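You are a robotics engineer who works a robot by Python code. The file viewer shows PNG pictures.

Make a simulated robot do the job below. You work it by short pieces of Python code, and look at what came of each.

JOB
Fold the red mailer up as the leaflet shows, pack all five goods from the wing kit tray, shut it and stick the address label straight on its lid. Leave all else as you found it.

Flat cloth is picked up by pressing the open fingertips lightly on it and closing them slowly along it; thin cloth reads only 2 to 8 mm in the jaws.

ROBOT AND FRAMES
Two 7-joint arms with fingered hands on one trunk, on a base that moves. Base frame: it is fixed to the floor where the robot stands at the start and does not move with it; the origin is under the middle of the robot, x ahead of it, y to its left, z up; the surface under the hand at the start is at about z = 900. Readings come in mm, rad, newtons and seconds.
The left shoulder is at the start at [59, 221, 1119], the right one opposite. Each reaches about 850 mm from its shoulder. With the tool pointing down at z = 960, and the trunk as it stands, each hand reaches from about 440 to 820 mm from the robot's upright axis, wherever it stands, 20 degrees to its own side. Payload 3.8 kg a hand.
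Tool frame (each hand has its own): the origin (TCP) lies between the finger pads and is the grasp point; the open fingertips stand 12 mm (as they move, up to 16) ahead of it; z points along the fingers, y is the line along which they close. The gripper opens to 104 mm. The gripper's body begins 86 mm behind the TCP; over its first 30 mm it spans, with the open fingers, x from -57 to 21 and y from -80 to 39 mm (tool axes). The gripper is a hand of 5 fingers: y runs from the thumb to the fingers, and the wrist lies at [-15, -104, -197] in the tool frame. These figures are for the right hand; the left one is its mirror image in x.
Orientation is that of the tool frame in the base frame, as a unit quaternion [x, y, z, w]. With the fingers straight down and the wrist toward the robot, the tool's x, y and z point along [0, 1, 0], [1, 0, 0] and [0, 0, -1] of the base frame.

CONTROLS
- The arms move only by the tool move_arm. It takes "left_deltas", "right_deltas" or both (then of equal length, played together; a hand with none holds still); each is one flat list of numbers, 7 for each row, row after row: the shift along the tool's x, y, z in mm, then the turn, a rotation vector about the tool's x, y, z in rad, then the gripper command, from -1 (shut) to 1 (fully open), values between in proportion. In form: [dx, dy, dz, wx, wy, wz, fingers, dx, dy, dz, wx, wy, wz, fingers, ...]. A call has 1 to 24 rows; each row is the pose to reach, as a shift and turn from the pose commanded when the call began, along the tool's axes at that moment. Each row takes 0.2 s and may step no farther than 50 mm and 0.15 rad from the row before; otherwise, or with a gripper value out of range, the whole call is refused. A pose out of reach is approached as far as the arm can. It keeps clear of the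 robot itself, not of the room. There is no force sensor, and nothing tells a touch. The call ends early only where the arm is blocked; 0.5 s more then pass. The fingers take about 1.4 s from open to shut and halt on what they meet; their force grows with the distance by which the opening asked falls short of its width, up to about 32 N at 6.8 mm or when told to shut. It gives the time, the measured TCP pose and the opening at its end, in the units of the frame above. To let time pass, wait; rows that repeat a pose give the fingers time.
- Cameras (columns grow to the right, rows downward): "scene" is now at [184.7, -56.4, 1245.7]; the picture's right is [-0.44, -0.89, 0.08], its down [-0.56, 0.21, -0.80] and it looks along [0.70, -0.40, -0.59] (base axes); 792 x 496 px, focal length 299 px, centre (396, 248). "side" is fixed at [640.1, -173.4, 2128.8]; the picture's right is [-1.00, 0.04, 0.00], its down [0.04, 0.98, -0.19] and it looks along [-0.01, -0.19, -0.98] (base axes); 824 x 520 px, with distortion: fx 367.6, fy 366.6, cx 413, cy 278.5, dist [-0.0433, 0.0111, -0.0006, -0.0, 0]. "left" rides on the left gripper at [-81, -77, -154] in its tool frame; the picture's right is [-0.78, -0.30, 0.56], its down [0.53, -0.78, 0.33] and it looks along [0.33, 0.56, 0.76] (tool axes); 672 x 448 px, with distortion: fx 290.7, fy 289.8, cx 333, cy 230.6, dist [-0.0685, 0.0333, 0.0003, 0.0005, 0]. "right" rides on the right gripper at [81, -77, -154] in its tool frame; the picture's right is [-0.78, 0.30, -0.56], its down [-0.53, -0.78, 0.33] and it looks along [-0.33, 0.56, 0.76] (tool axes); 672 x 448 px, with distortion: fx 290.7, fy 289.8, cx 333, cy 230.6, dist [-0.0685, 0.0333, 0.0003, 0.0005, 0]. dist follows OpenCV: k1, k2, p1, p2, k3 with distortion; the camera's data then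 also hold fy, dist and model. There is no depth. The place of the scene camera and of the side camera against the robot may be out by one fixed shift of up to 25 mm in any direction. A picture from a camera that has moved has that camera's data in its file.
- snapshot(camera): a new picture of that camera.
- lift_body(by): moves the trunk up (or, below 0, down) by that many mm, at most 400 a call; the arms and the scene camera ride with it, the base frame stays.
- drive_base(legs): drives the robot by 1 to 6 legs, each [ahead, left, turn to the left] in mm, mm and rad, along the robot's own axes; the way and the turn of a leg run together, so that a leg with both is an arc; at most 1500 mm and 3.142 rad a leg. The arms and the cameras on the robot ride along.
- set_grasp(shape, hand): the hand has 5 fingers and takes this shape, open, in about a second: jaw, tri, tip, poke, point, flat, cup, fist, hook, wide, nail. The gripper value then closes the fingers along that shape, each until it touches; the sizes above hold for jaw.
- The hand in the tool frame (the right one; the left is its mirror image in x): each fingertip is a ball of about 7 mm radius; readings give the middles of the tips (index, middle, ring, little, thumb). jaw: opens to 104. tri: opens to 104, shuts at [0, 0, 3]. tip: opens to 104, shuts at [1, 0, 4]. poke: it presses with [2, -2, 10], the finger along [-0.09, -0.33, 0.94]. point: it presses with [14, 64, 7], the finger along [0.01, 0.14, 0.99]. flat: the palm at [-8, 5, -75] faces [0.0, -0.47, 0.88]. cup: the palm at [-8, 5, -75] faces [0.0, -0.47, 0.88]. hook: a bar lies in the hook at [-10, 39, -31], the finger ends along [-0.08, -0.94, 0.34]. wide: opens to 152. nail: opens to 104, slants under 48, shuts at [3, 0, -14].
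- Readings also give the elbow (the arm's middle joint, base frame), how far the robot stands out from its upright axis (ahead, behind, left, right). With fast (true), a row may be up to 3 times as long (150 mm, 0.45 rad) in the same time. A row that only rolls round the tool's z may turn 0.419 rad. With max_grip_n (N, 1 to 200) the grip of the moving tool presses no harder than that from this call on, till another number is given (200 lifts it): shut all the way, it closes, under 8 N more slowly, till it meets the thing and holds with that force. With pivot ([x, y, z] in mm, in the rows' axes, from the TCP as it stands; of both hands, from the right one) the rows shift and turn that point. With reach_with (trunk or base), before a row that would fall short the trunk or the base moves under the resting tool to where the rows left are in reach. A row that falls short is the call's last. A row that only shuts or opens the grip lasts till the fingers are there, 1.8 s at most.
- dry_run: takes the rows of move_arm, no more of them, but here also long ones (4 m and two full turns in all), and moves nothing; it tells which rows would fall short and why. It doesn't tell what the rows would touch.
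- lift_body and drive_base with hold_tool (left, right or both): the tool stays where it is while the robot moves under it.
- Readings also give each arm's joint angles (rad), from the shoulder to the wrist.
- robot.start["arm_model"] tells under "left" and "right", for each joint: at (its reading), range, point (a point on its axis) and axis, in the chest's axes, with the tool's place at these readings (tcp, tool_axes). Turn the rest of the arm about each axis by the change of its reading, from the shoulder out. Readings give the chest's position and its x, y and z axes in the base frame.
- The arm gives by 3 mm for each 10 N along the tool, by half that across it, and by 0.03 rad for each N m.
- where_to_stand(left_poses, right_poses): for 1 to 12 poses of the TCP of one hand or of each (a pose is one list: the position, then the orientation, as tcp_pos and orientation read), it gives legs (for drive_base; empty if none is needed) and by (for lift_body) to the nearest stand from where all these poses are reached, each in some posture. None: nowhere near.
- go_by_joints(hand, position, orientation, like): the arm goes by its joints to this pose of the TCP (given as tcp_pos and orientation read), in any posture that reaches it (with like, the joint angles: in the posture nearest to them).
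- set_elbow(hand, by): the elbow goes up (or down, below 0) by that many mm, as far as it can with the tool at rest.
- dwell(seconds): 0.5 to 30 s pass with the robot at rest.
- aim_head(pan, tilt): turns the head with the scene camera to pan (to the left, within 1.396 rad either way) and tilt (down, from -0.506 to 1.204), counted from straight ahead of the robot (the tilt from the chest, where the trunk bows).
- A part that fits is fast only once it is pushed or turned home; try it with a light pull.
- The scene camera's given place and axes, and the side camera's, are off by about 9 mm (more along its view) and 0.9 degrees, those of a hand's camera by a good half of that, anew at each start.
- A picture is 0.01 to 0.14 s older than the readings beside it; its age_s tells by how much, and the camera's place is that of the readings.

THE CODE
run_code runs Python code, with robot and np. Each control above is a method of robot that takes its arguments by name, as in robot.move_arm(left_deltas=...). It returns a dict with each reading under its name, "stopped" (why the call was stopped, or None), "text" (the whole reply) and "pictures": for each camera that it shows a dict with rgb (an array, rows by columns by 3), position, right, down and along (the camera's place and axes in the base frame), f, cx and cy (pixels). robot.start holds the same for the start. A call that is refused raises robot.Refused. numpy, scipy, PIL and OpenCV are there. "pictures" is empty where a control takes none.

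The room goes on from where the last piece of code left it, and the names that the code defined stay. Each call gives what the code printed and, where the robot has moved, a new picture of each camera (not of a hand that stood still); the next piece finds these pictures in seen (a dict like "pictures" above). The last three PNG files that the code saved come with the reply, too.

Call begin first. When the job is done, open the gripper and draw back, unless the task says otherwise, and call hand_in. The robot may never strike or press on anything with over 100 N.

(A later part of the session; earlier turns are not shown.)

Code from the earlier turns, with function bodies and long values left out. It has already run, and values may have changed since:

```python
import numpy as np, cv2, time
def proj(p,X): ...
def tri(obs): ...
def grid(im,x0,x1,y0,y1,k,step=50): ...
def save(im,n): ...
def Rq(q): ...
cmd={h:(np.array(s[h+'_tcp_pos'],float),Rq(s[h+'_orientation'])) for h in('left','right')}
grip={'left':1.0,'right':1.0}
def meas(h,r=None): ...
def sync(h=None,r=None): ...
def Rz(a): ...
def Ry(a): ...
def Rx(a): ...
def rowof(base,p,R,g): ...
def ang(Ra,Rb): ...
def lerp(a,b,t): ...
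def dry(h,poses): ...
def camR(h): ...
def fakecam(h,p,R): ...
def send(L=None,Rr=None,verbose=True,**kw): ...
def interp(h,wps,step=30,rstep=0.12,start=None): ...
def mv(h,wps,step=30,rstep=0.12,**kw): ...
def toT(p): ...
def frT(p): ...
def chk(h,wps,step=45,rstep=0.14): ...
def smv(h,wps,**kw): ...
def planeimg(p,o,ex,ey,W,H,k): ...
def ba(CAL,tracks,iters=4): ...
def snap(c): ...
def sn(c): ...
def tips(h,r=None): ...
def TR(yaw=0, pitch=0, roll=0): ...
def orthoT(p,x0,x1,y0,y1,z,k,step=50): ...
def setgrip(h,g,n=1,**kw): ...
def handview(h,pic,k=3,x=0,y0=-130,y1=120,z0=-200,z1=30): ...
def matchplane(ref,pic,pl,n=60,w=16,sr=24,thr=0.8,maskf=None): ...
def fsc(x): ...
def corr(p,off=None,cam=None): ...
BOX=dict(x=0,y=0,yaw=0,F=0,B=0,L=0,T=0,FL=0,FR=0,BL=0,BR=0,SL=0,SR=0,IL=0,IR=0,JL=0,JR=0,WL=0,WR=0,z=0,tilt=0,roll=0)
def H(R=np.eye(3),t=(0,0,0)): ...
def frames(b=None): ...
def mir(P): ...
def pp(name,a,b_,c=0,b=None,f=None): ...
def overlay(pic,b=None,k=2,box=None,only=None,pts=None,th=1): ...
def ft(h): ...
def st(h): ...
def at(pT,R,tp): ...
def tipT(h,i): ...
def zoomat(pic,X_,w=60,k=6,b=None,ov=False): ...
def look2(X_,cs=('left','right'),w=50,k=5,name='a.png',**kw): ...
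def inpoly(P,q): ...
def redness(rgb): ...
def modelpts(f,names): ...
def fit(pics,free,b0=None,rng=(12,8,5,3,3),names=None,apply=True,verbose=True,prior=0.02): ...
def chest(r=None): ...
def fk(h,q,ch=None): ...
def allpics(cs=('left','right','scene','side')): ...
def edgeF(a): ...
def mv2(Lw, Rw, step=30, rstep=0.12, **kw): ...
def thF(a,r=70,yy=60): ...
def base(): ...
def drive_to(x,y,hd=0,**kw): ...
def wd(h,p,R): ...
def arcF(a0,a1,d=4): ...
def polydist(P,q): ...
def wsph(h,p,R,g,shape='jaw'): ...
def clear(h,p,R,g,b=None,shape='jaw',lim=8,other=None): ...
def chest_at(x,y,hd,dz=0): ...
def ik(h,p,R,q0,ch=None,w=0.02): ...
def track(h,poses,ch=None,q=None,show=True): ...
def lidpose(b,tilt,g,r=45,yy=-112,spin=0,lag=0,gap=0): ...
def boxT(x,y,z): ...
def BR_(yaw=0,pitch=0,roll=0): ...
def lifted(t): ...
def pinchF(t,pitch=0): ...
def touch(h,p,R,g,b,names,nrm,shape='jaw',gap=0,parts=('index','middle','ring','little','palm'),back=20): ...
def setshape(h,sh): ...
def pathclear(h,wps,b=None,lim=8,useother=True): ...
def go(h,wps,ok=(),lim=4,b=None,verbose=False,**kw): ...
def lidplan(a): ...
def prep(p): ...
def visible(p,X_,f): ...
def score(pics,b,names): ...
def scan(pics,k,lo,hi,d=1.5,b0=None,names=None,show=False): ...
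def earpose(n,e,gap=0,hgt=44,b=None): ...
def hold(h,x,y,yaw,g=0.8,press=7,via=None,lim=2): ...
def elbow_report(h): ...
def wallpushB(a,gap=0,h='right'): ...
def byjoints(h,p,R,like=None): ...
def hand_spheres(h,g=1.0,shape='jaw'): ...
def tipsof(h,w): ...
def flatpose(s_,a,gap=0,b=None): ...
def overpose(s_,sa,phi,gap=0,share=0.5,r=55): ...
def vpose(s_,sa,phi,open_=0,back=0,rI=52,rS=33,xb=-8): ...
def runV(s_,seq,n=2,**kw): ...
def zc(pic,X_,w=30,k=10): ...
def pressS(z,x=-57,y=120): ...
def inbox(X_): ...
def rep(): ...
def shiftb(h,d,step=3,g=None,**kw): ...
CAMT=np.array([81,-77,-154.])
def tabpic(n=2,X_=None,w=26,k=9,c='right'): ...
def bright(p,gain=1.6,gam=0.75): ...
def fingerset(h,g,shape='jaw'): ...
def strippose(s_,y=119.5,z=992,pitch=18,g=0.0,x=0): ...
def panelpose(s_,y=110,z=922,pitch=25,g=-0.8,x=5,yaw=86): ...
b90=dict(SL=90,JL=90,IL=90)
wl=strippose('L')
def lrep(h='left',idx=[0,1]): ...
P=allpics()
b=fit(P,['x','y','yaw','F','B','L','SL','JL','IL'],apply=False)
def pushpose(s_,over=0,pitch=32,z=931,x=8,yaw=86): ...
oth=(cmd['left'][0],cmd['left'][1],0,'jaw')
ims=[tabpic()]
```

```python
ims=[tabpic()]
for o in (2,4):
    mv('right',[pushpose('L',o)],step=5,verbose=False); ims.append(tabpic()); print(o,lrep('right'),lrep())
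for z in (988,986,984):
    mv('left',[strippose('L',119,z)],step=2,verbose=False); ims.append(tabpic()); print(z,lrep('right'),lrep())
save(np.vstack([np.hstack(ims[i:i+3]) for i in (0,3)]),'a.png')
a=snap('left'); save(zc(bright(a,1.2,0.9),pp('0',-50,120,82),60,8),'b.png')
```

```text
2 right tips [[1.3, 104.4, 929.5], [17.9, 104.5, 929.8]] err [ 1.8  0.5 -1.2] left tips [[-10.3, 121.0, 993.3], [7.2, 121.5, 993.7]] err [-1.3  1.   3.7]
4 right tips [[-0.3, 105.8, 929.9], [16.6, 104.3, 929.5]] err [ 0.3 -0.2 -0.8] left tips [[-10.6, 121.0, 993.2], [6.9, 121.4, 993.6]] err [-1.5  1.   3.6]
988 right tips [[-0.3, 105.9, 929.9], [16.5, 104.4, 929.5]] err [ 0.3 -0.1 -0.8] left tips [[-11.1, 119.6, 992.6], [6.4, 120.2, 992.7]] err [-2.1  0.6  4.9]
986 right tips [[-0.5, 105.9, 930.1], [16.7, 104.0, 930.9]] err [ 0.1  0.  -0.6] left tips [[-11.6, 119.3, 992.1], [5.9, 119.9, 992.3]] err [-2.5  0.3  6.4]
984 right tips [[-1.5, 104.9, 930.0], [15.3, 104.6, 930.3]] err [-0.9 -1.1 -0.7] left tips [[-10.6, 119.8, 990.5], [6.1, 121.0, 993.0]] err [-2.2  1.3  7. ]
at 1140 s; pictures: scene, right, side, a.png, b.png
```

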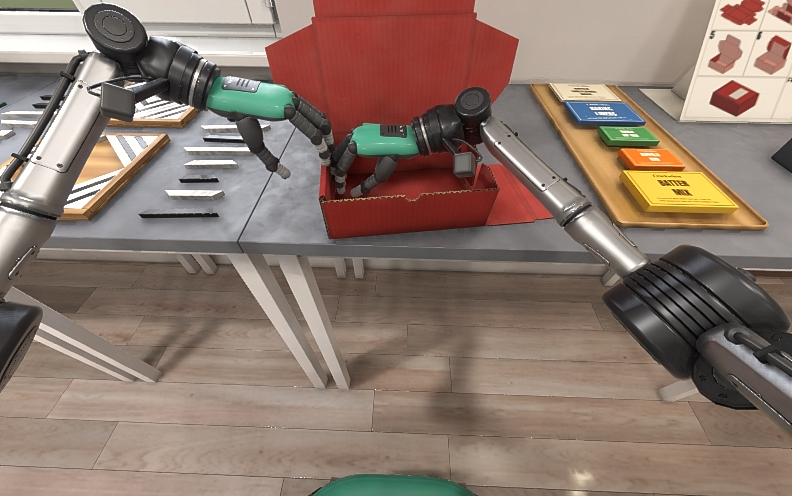

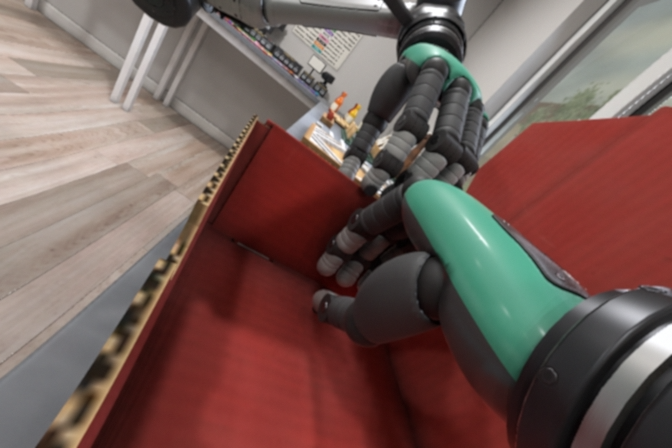

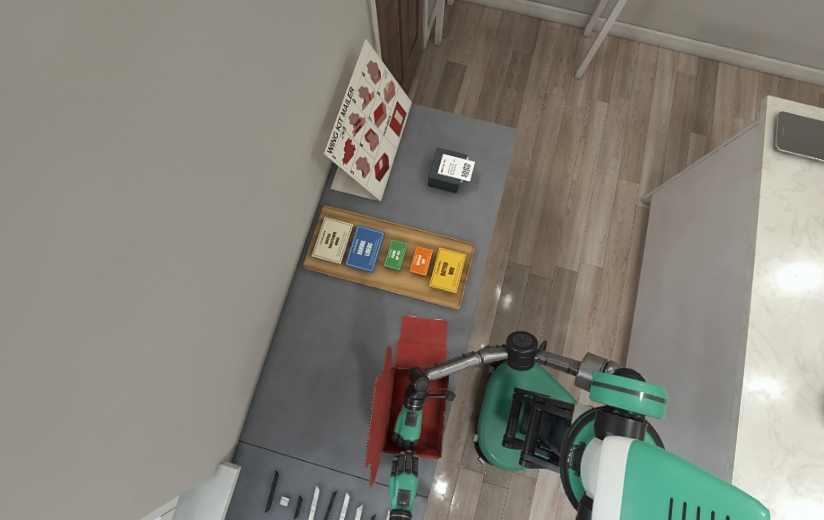

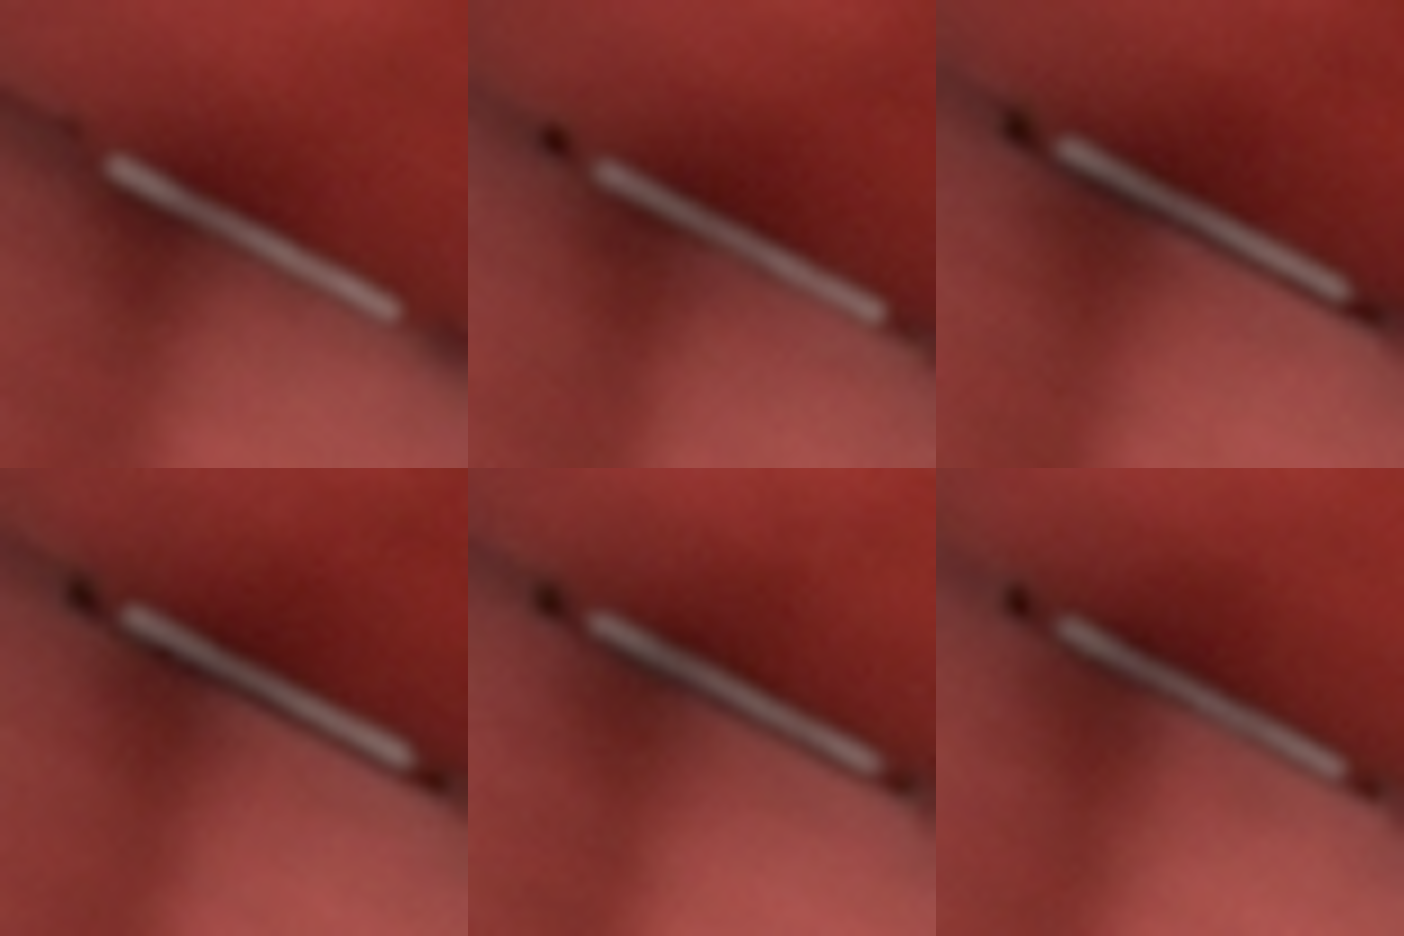

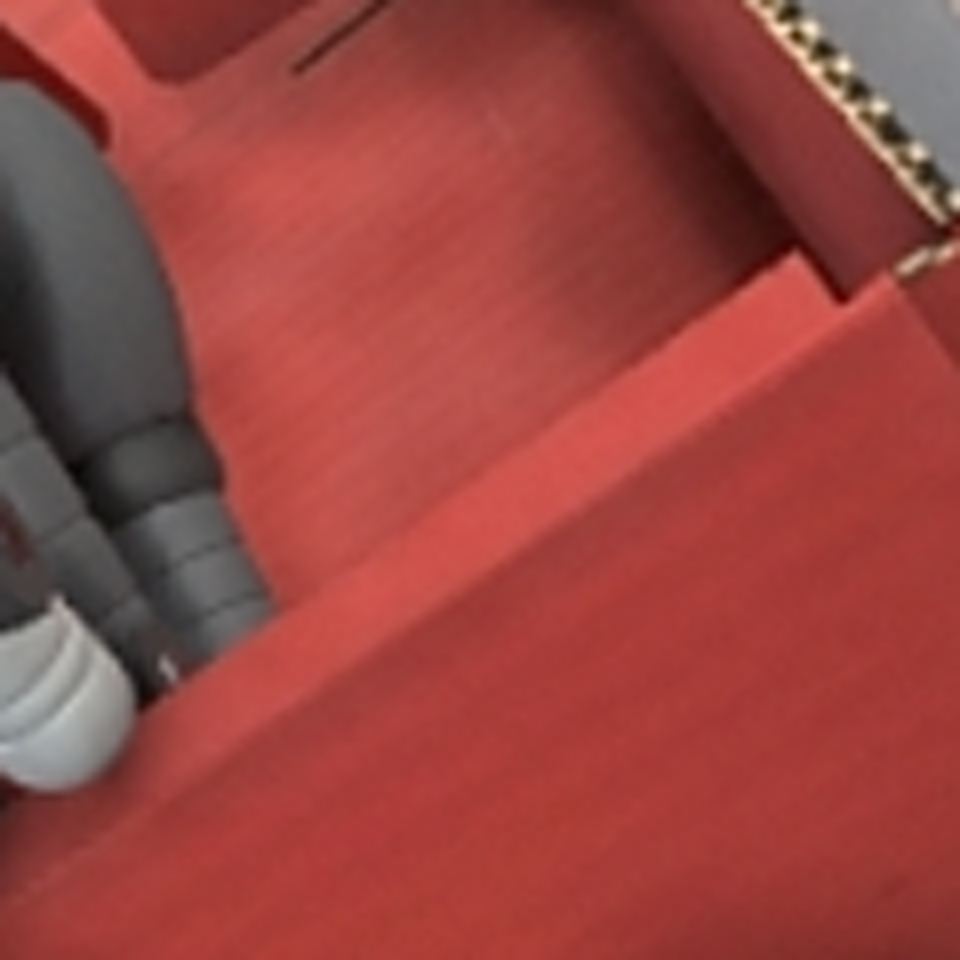

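```python
mv('left',[strippose('L',119,981.5)],step=2,verbose=False); ims=[tabpic()]; print(lrep('right'),lrep())
for o in (3,2,1,0,-1.5,-3,-6,-10):
    mv('right',[pushpose('L',o)],step=5,verbose=False); ims.append(tabpic()); print(o,lrep('right'),lrep())
save(np.vstack([np.hstack(ims[i:i+3]) for i in (0,3,6)]),'a.png')
```

```text
right tips [[-1.4, 104.5, 929.5], [15.4, 104.2, 929.9]] err [-0.8 -1.5 -1.1] left tips [[-10.9, 119.2, 990.1], [6.4, 119.6, 992.2]] err [-2.  -0.   8.6]
3 right tips [[-1.4, 104.8, 929.8], [15.1, 104.7, 931.2]] err [-0.9 -0.2 -0.9] left tips [[-9.9, 121.1, 989.9], [6.2, 120.8, 991.8]] err [-1.2  2.5  9.2]
2 right tips [[-0.9, 105.1, 931.2], [15.7, 105.0, 932.6]] err [-0.3  1.1  0.5] left tips [[-9.7, 122.0, 990.5], [6.7, 120.7, 991.4]] err [-1.4  2.4  8.9]
1 right tips [[1.1, 104.0, 930.0], [17.6, 104.0, 931.5]] err [ 1.7  1.1 -0.6] left tips [[-10.0, 122.3, 990.7], [6.4, 121.1, 991.6]] err [-1.6  2.8  9.1]
0 right tips [[0.7, 102.5, 931.2], [17.7, 101.4, 931.6]] err [1.3 0.6 0.6] left tips [[-10.0, 122.2, 990.7], [6.4, 121.0, 991.7]] err [-1.6  2.7  9.2]
-1.5 right tips [[0.3, 101.9, 929.4], [17.3, 100.8, 929.8]] err [ 0.9  1.5 -1.2] left tips [[-10.1, 122.2, 991.8], [6.4, 120.7, 991.6]] err [-1.6  2.4  9.1]
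-3 right tips [[0.0, 100.1, 929.8], [17.0, 98.9, 930.2]] err [ 0.6  1.1 -0.8] left tips [[-9.6, 122.5, 990.6], [6.8, 120.8, 991.4]] err [-1.3  2.4  8.9]
-6 right tips [[1.1, 98.0, 930.2], [18.0, 96.9, 930.6]] err [ 1.7  2.1 -0.4] left tips [[-9.6, 122.4, 990.7], [6.8, 120.7, 991.5]] err [-1.2  2.3  9. ]
-10 right tips [[1.3, 92.5, 929.7], [18.2, 91.3, 930.1]] err [ 1.9  0.5 -0.9] left tips [[-10.1, 120.6, 990.8], [6.9, 119.0, 990.8]] err [-1.6  0.4  9.1]
at 1146 s; pictures: scene, right, side, a.png
```

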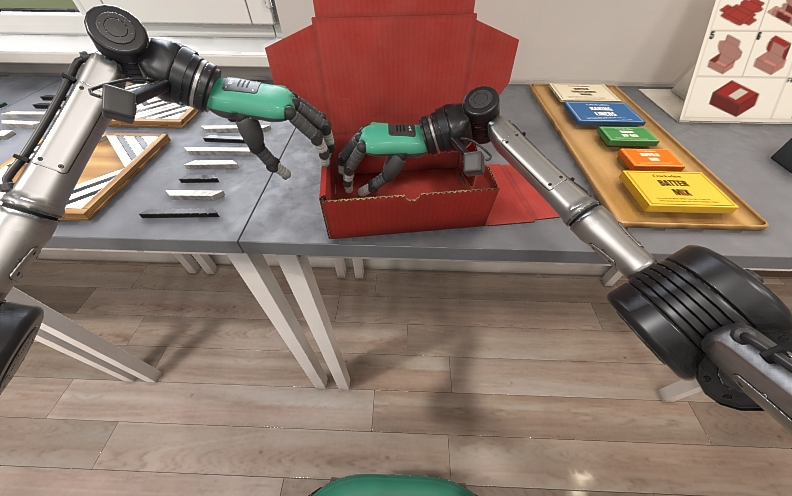

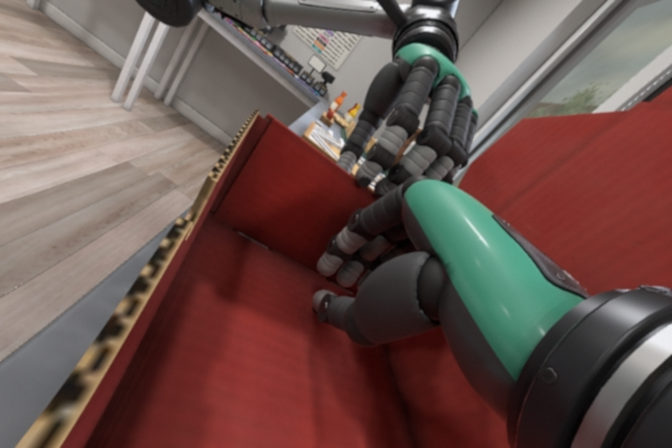

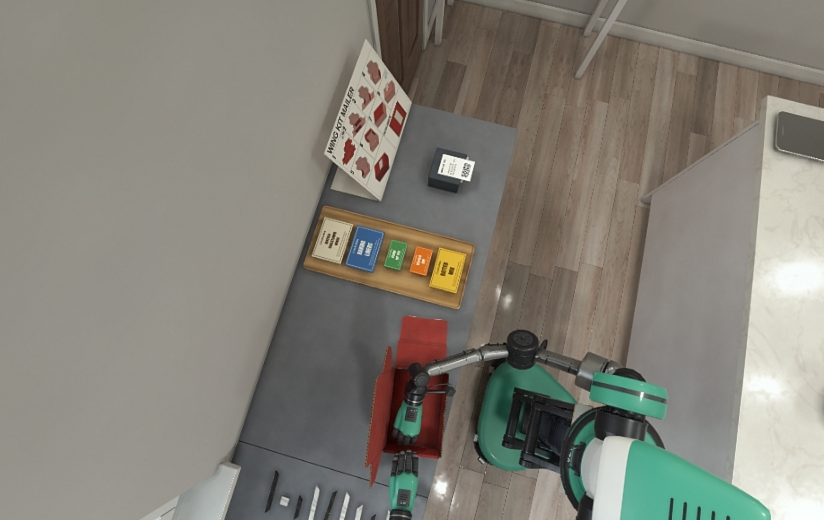

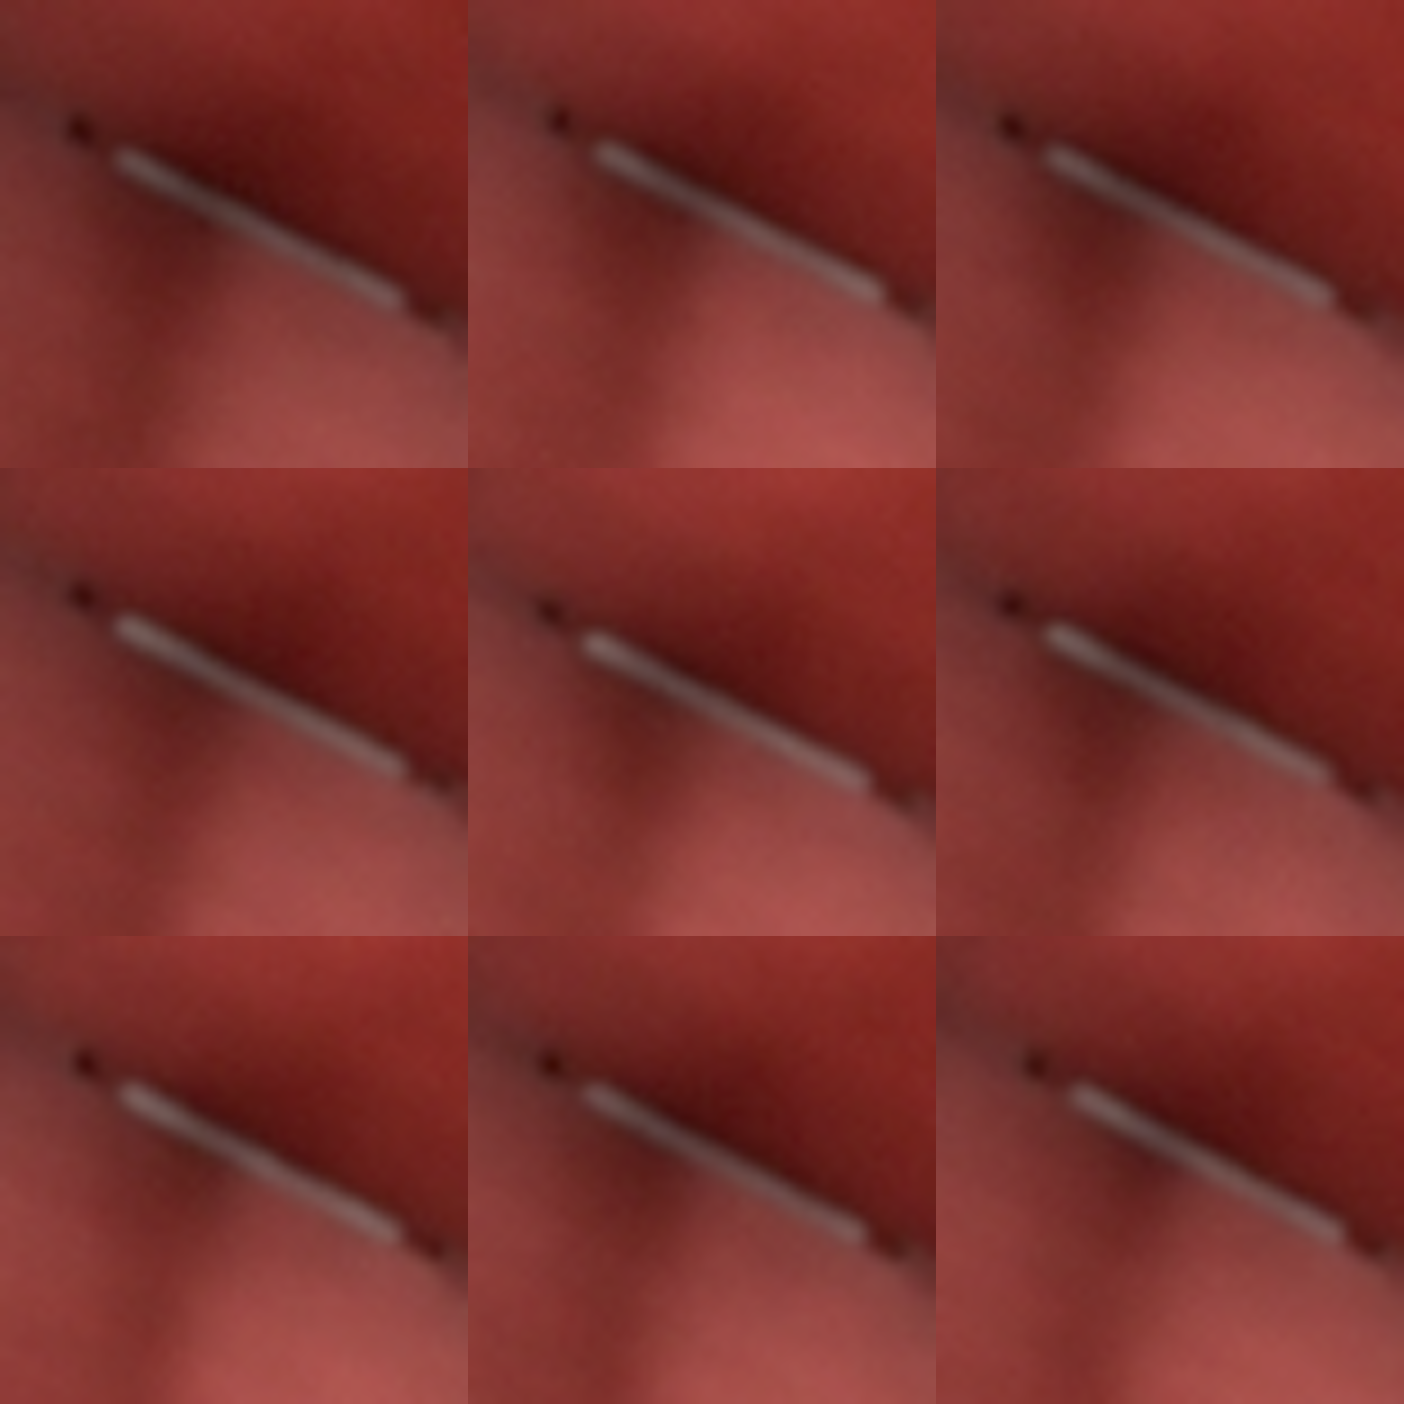

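```python
mv('left',[strippose('L',118,979.5)],step=2,verbose=False); ims=[tabpic()]; print(lrep())
mv('right',[pushpose('L',-5)],step=5,verbose=False)
for i in range(4): robot.dwell(seconds=30)
ims.append(tabpic())
for z in (982,984,986,988,990,992,995):
    mv('left',[strippose('L',119,z)],step=1.5,verbose=False); ims.append(tabpic()); print(z,lrep())
save(np.vstack([np.hstack(ims[i:i+3]) for i in (0,3,6)]),'a.png')
```

```text
left tips [[-10.8, 117.7, 990.4], [6.9, 118.0, 991.1]] err [-1.9  0.3  9.7]
982 left tips [[-8.1, 121.6, 981.4], [9.1, 121.4, 981.3]] err [ 0.4  2.5 -0.4]
984 left tips [[-8.8, 119.9, 982.9], [8.4, 119.7, 982.8]] err [-0.4  0.7 -0.9]
986 left tips [[-8.4, 120.3, 983.9], [8.8, 120.2, 983.8]] err [ 0.1  1.2 -1.9]
988 left tips [[-8.9, 120.3, 989.1], [8.3, 120.1, 989.0]] err [-0.4  1.1  1.3]
990 left tips [[-9.4, 120.2, 989.2], [7.8, 120.0, 989.0]] err [-0.9  1.  -0.7]
992 left tips [[-8.7, 121.0, 991.0], [8.5, 120.8, 990.9]] err [-0.3  1.9 -0.8]
995 left tips [[-7.3, 120.1, 994.7], [9.9, 119.9, 994.5]] err [ 1.1  1.  -0.2]
at 1273 s; pictures: scene, right, left, side, a.png
```

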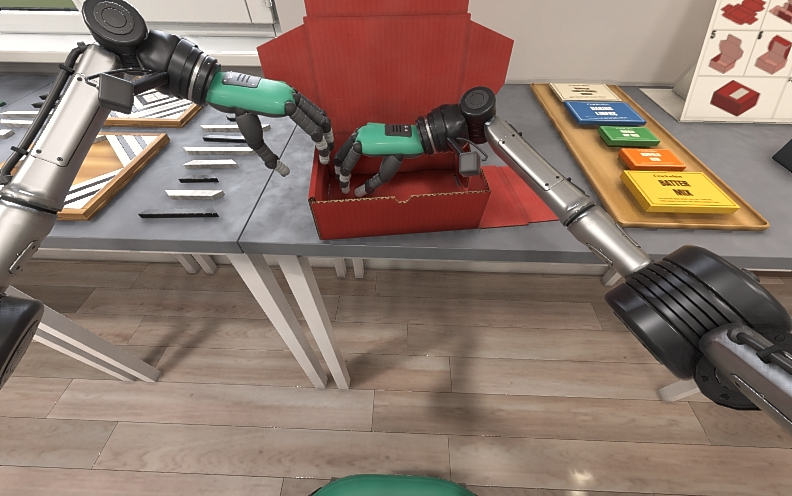

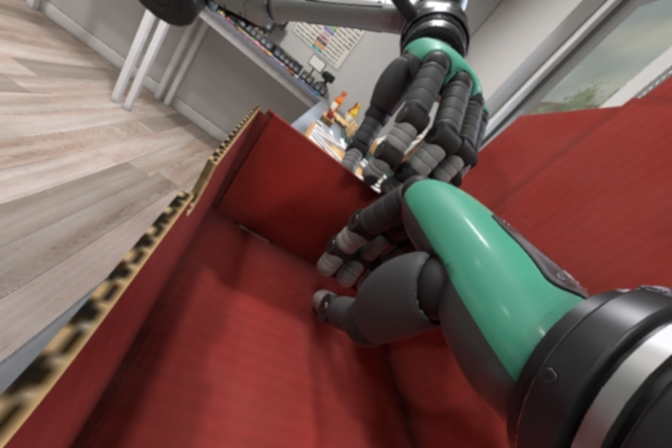

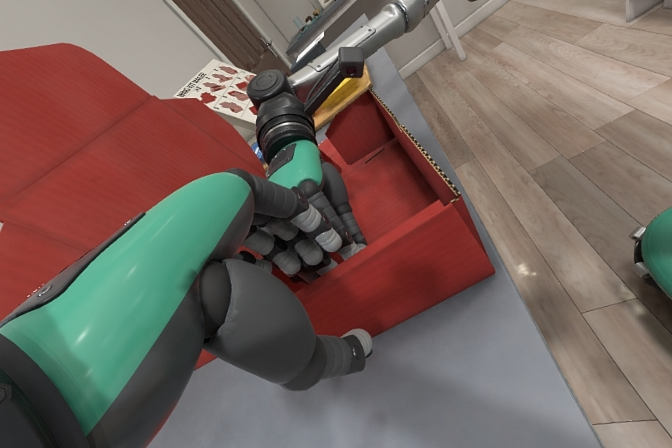

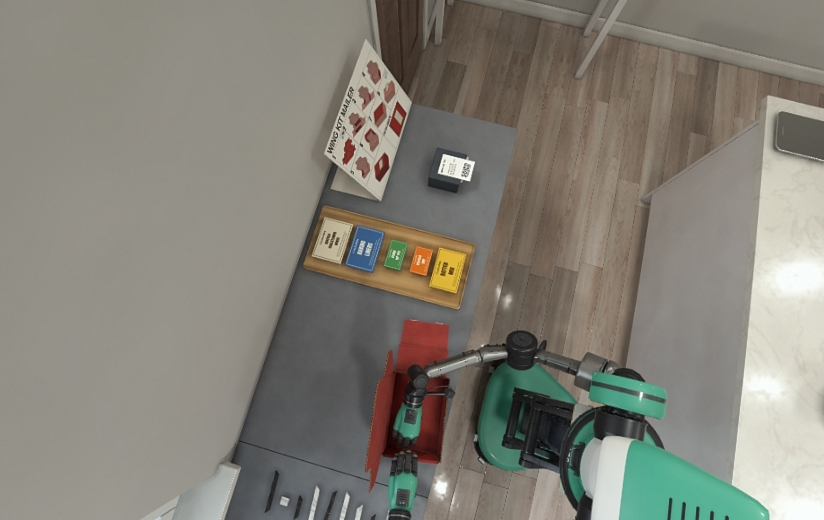

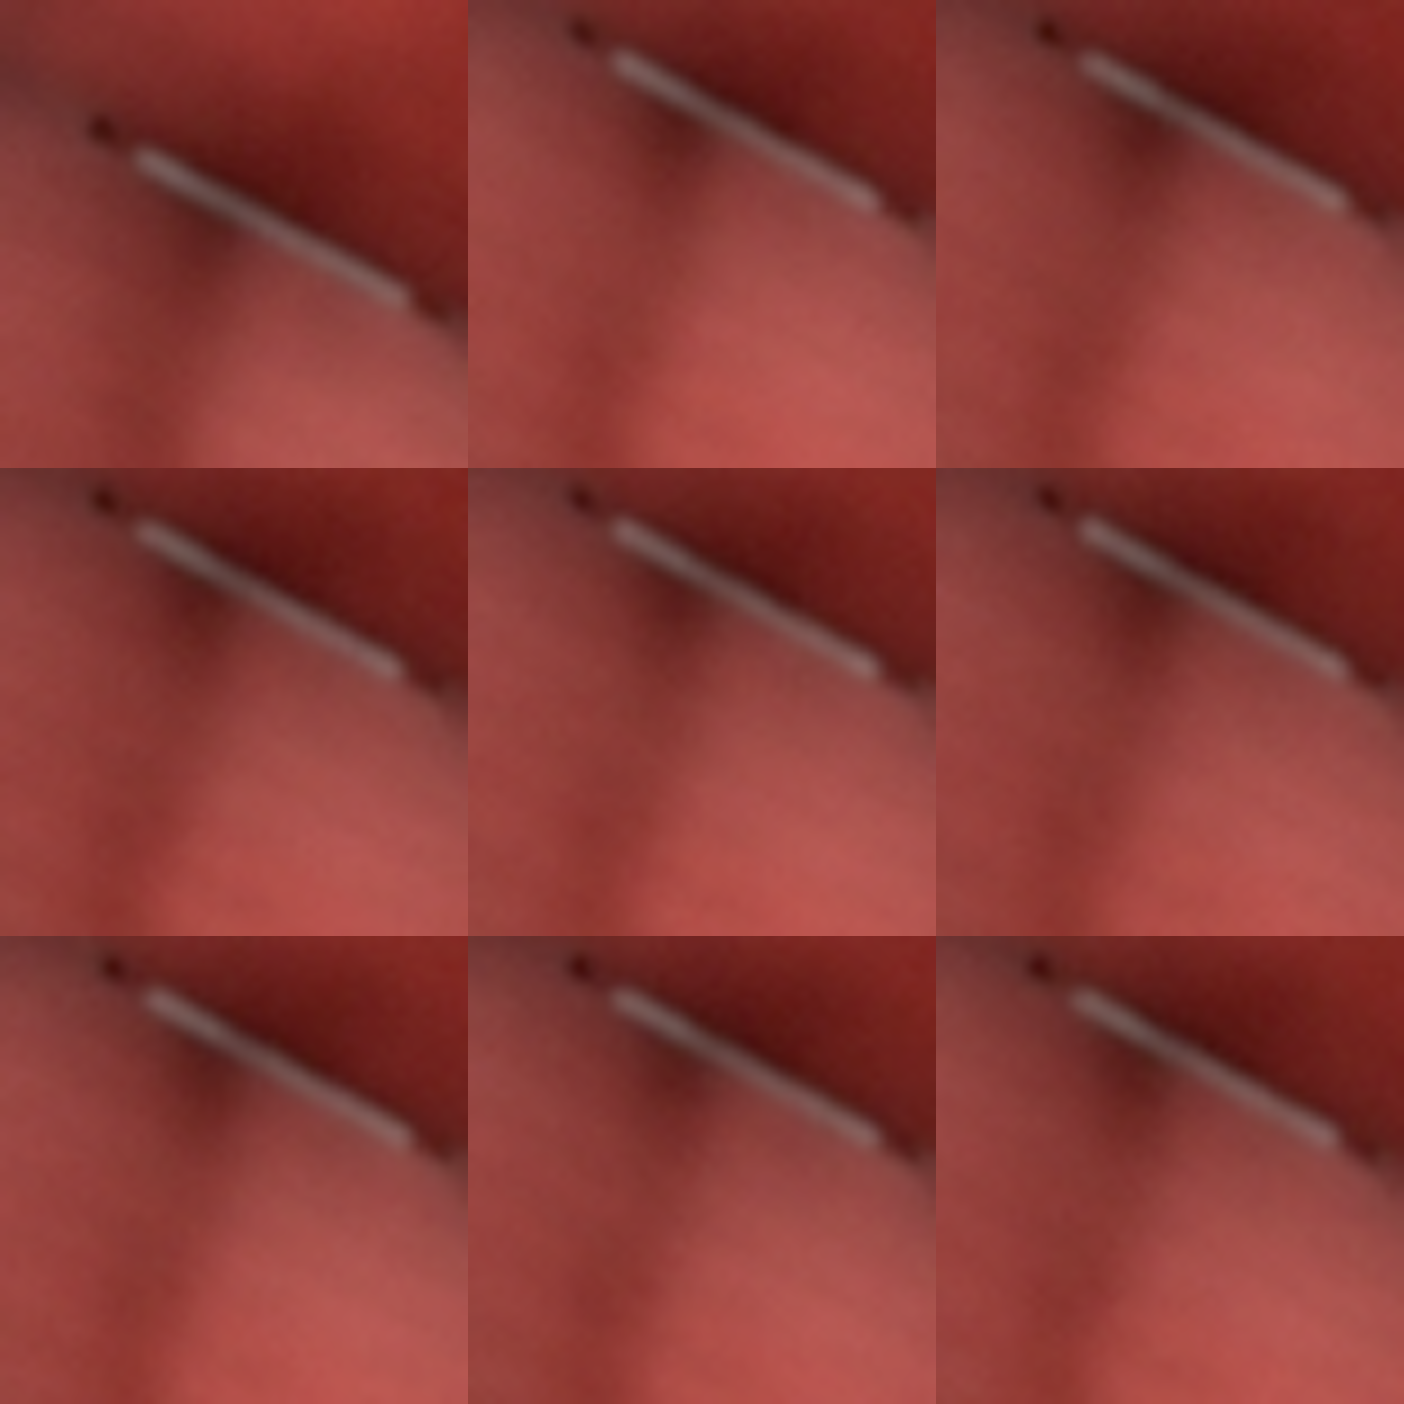

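```python
shiftb('left',[0,0,40],10)
mv('right',[(cmd['right'][0]+frames()['0'][:3,:3]@np.array([0,-25,8]),cmd['right'][1]),(boxT(25,30,950),BR_(90,15),-0.8)],step=12,verbose=False)
BOX.update(y=BOX['y']+15,SL=89,JL=88,IL=92)
P=allpics()
b=fit(P,['x','y','yaw','F','B','L','SL','FR','BR'])
save(np.hstack([overlay(P[0],b,k=3,box=(200,50,500,350)),overlay(P[1],b,k=3,box=(150,20,450,320))]),'a.png')
save(np.hstack([tabpic(3,pp('0',-43,119.5,1.5)),tabpic(3,pp('0',43,119.5,1.5))]),'b.png')
```

```text
{'x': -120.9, 'y': 32.1, 'yaw': 7.9, 'F': 86.1, 'B': 85.8, 'L': -0.9, 'SL': 89.1, 'FR': 89.6, 'BR': 87.7} n 2149 med 0.52
at 1276 s; pictures: scene, right, left, side, a.png, b.png
```

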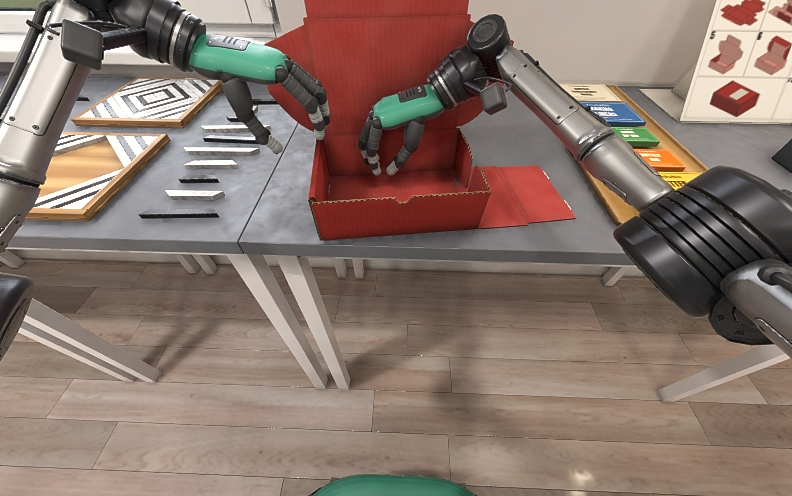

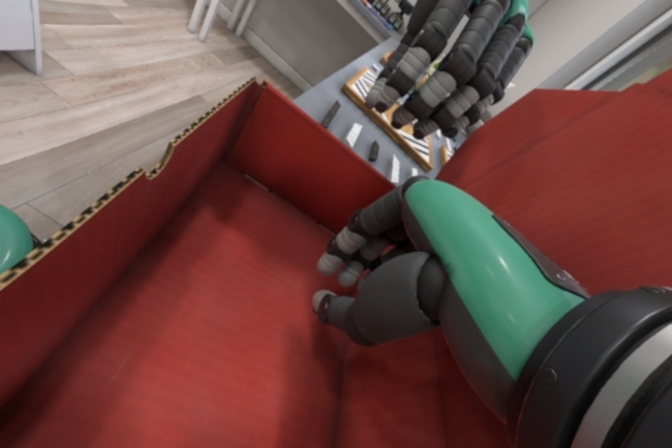

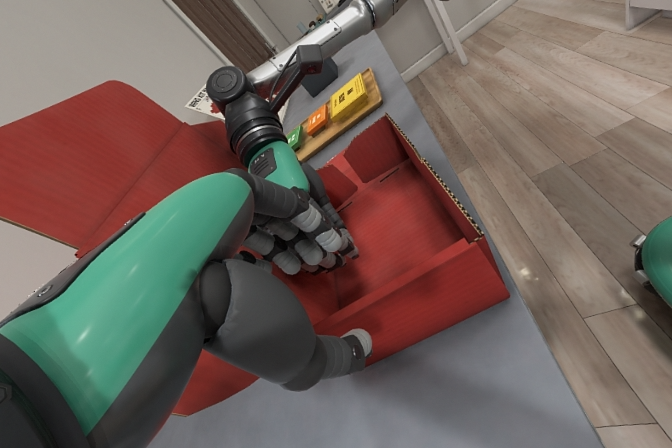

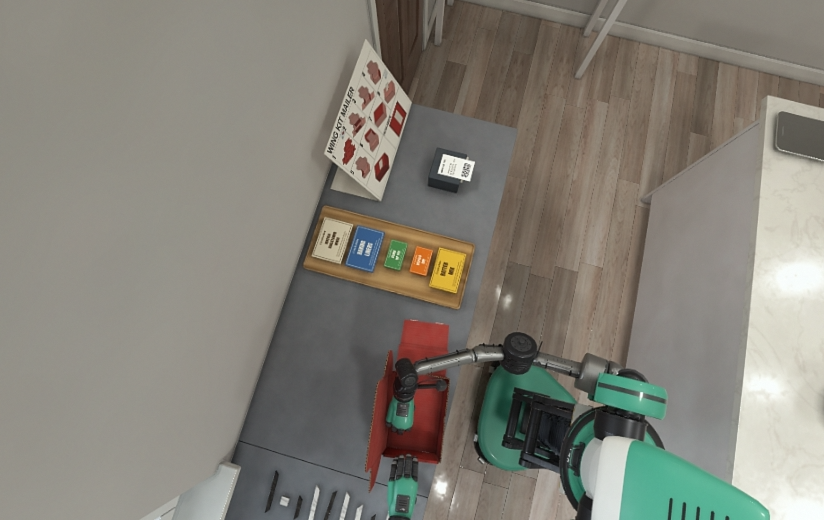

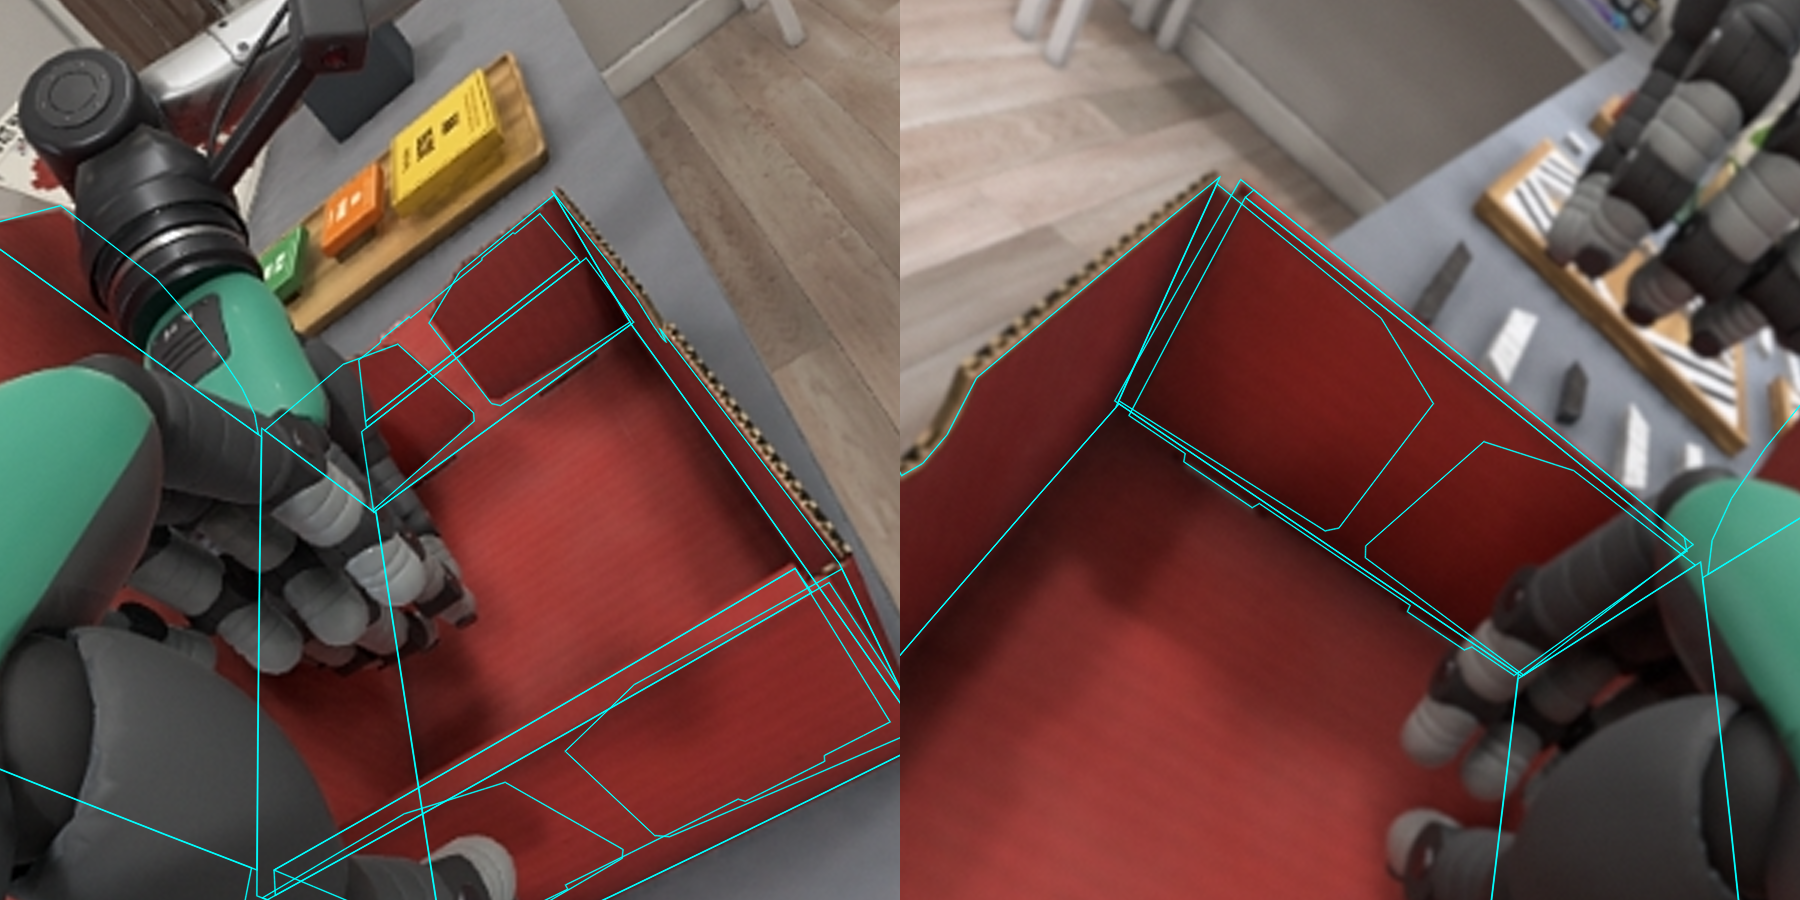

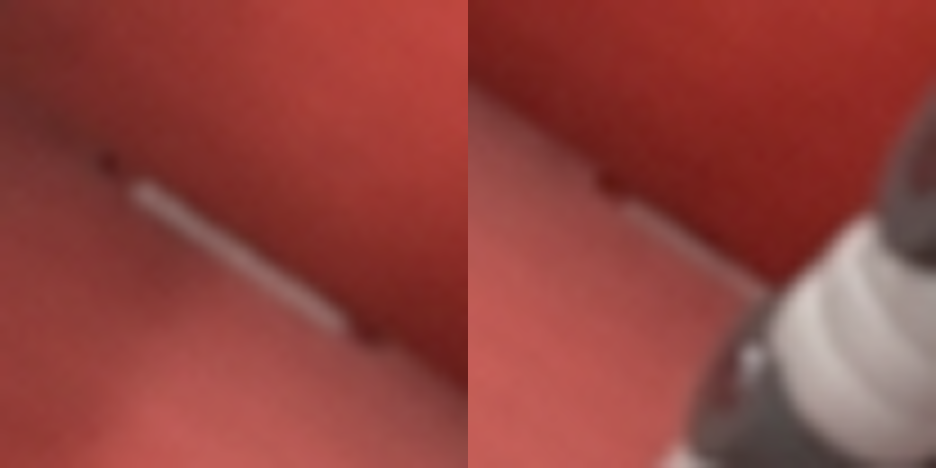

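```python
go('right',[(boxT(10,0,1030),BR_(80,10),0),(boxT(-120,-150,1060),BR_(45,15),0)],lim=3)
BOX.update(SL=89.5,JL=88,IL=92)
w,_=vpose('L',89.5,180,open_=36,rI=40,rS=42,xb=-5)
print(inbox(w[0]),w[2])
go('left',[(w[0]+[0,0,75],w[1],w[2]),w],lim=3)
setgrip('left',-1,2,max_grip_n=25,verbose=False); print(lrep('left',[0,1,2,4]))
def carry(h,tgt,n=None,step=6):
    # move the pinched box to the pose tgt (x,y,yaw)
    b0=dict(BOX); W0=frames()['0']; Hh=np.eye(4); Hh[:3,:3]=cmd[h][1]; Hh[:3,3]=cmd[h][0]; L_=np.linalg.inv(W0)@Hh
    n=n or int(max(2,np.hypot(tgt[0]-b0['x'],tgt[1]-b0['y'])/step,abs(tgt[2]-b0['yaw'])/1.5)); q=[]
    for t in np.linspace(0,1,n+1)[1:]:
        M=frames({k:b0[k]+(v-b0[k])*t for k,v in zip(('x','y','yaw'),tgt)})['0']@L_; q.append((M[:3,3],M[:3,:3],grip[h]))
    ok,t=chk(h,q)
    if not ok: print(t); raise RuntimeError('reach')
    r=send(q,None,verbose=False) if h=='left' else send(None,q,verbose=False)
    BOX.update(dict(zip(('x','y','yaw'),tgt)))
carry('left',(-161,35,-5))
P=allpics(); b=fit(P,['x','y','yaw','F','B','L','SL','FR','BR'])
save(np.hstack([overlay(P[0],b,k=1.3),overlay(P[1],b,k=1.3)]),'a.png')
```

```text
[ -5.  122.6 946.8] -0.0967741935483864
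left tips [[-14.7, 117.8, 944.0], [4.8, 118.6, 944.9], [21.5, 118.9, 947.1], [-8.1, 135.7, 945.8]] err [-1.6  1.6  0.3]
{'x': -150.0, 'y': 38.8, 'yaw': -1.0, 'F': 88.2, 'B': 94.8, 'L': -7.7, 'SL': 93.9, 'FR': 73.8, 'BR': 86.9} n 1225 med 0.96
at 1285 s; pictures: scene, right, left, side, a.png
```

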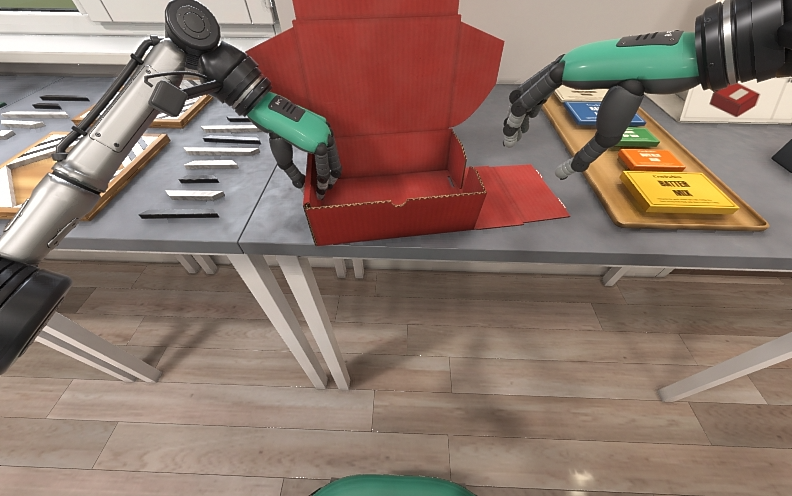

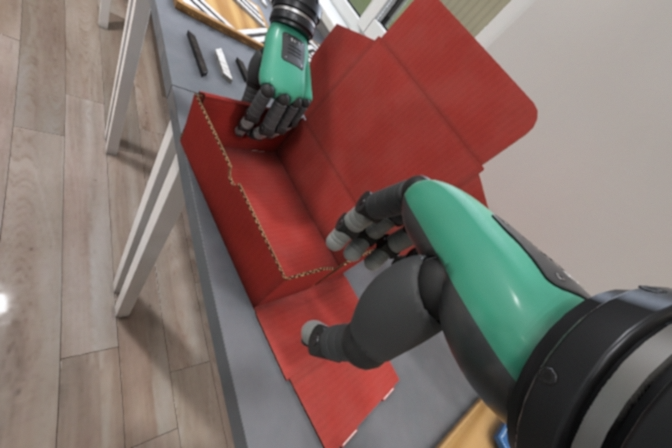

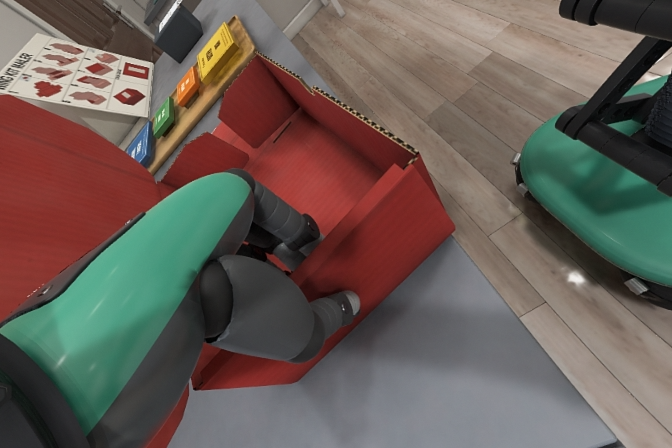

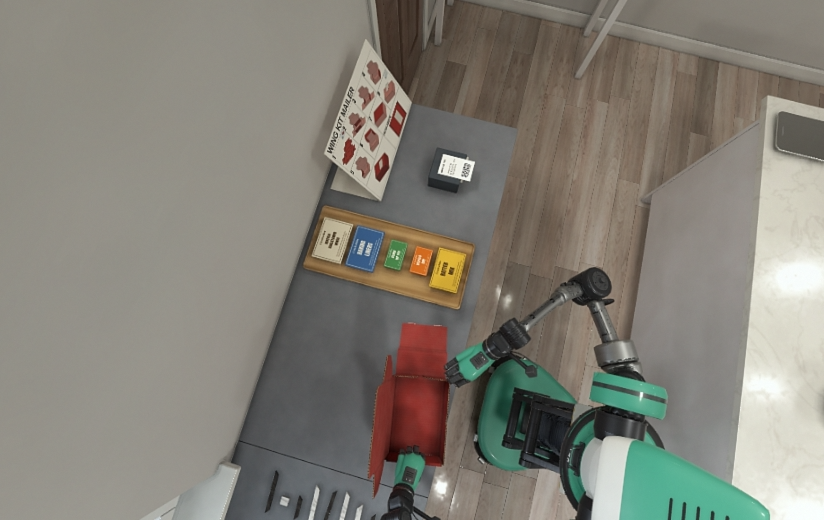

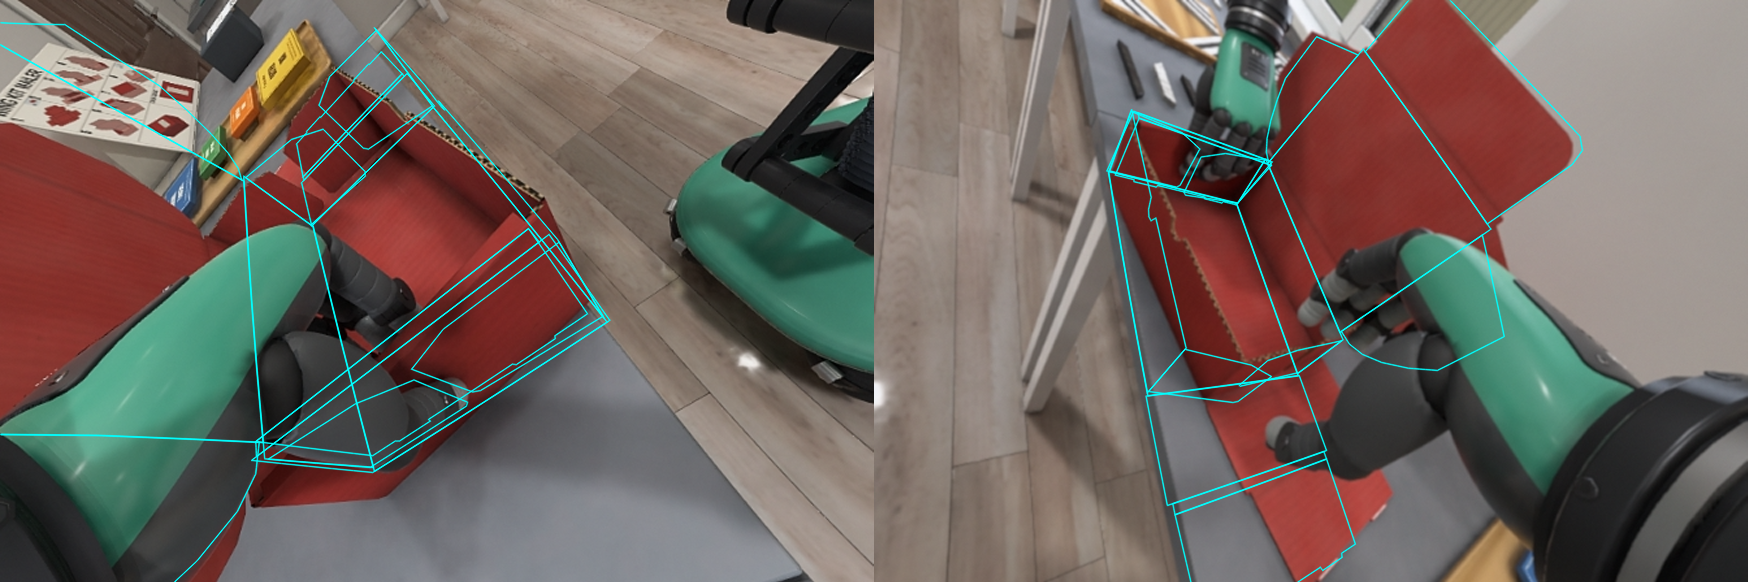

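```python
BOX.update(x=-128,y=43,yaw=9,F=86,B=86,L=-1,SL=89.5,FR=88,BR=87.7)
fit(P,['x','y','yaw'],rng=(20,14,10,6)); b=fit(P,['x','y','yaw','F','B','L','SL','FR','BR'])
save(np.hstack([overlay(P[0],b,k=1.3),overlay(P[1],b,k=1.3)]),'a.png')
save(np.hstack([tabpic(2,pp('0',-43,119.5,1.5)),tabpic(2,pp('0',43,119.5,1.5))]),'b.png'); print(lrep('left',[0,1,2,4]))
```

```text
{'x': -128.8, 'y': 40.7, 'yaw': 10.4} n 2324 med 0.79
{'x': -129.2, 'y': 41.0, 'yaw': 10.4, 'F': 86.7, 'B': 85.1, 'L': -0.8, 'SL': 89.9, 'FR': 86.9, 'BR': 87.7} n 2249 med 0.5
left tips [[-12.3, 114.2, 942.9], [4.9, 113.2, 945.3], [21.2, 112.0, 948.5], [-3.1, 131.9, 945.7]] err [-0.   1.1  0.8]
at 1285 s; pictures: a.png, b.png
```

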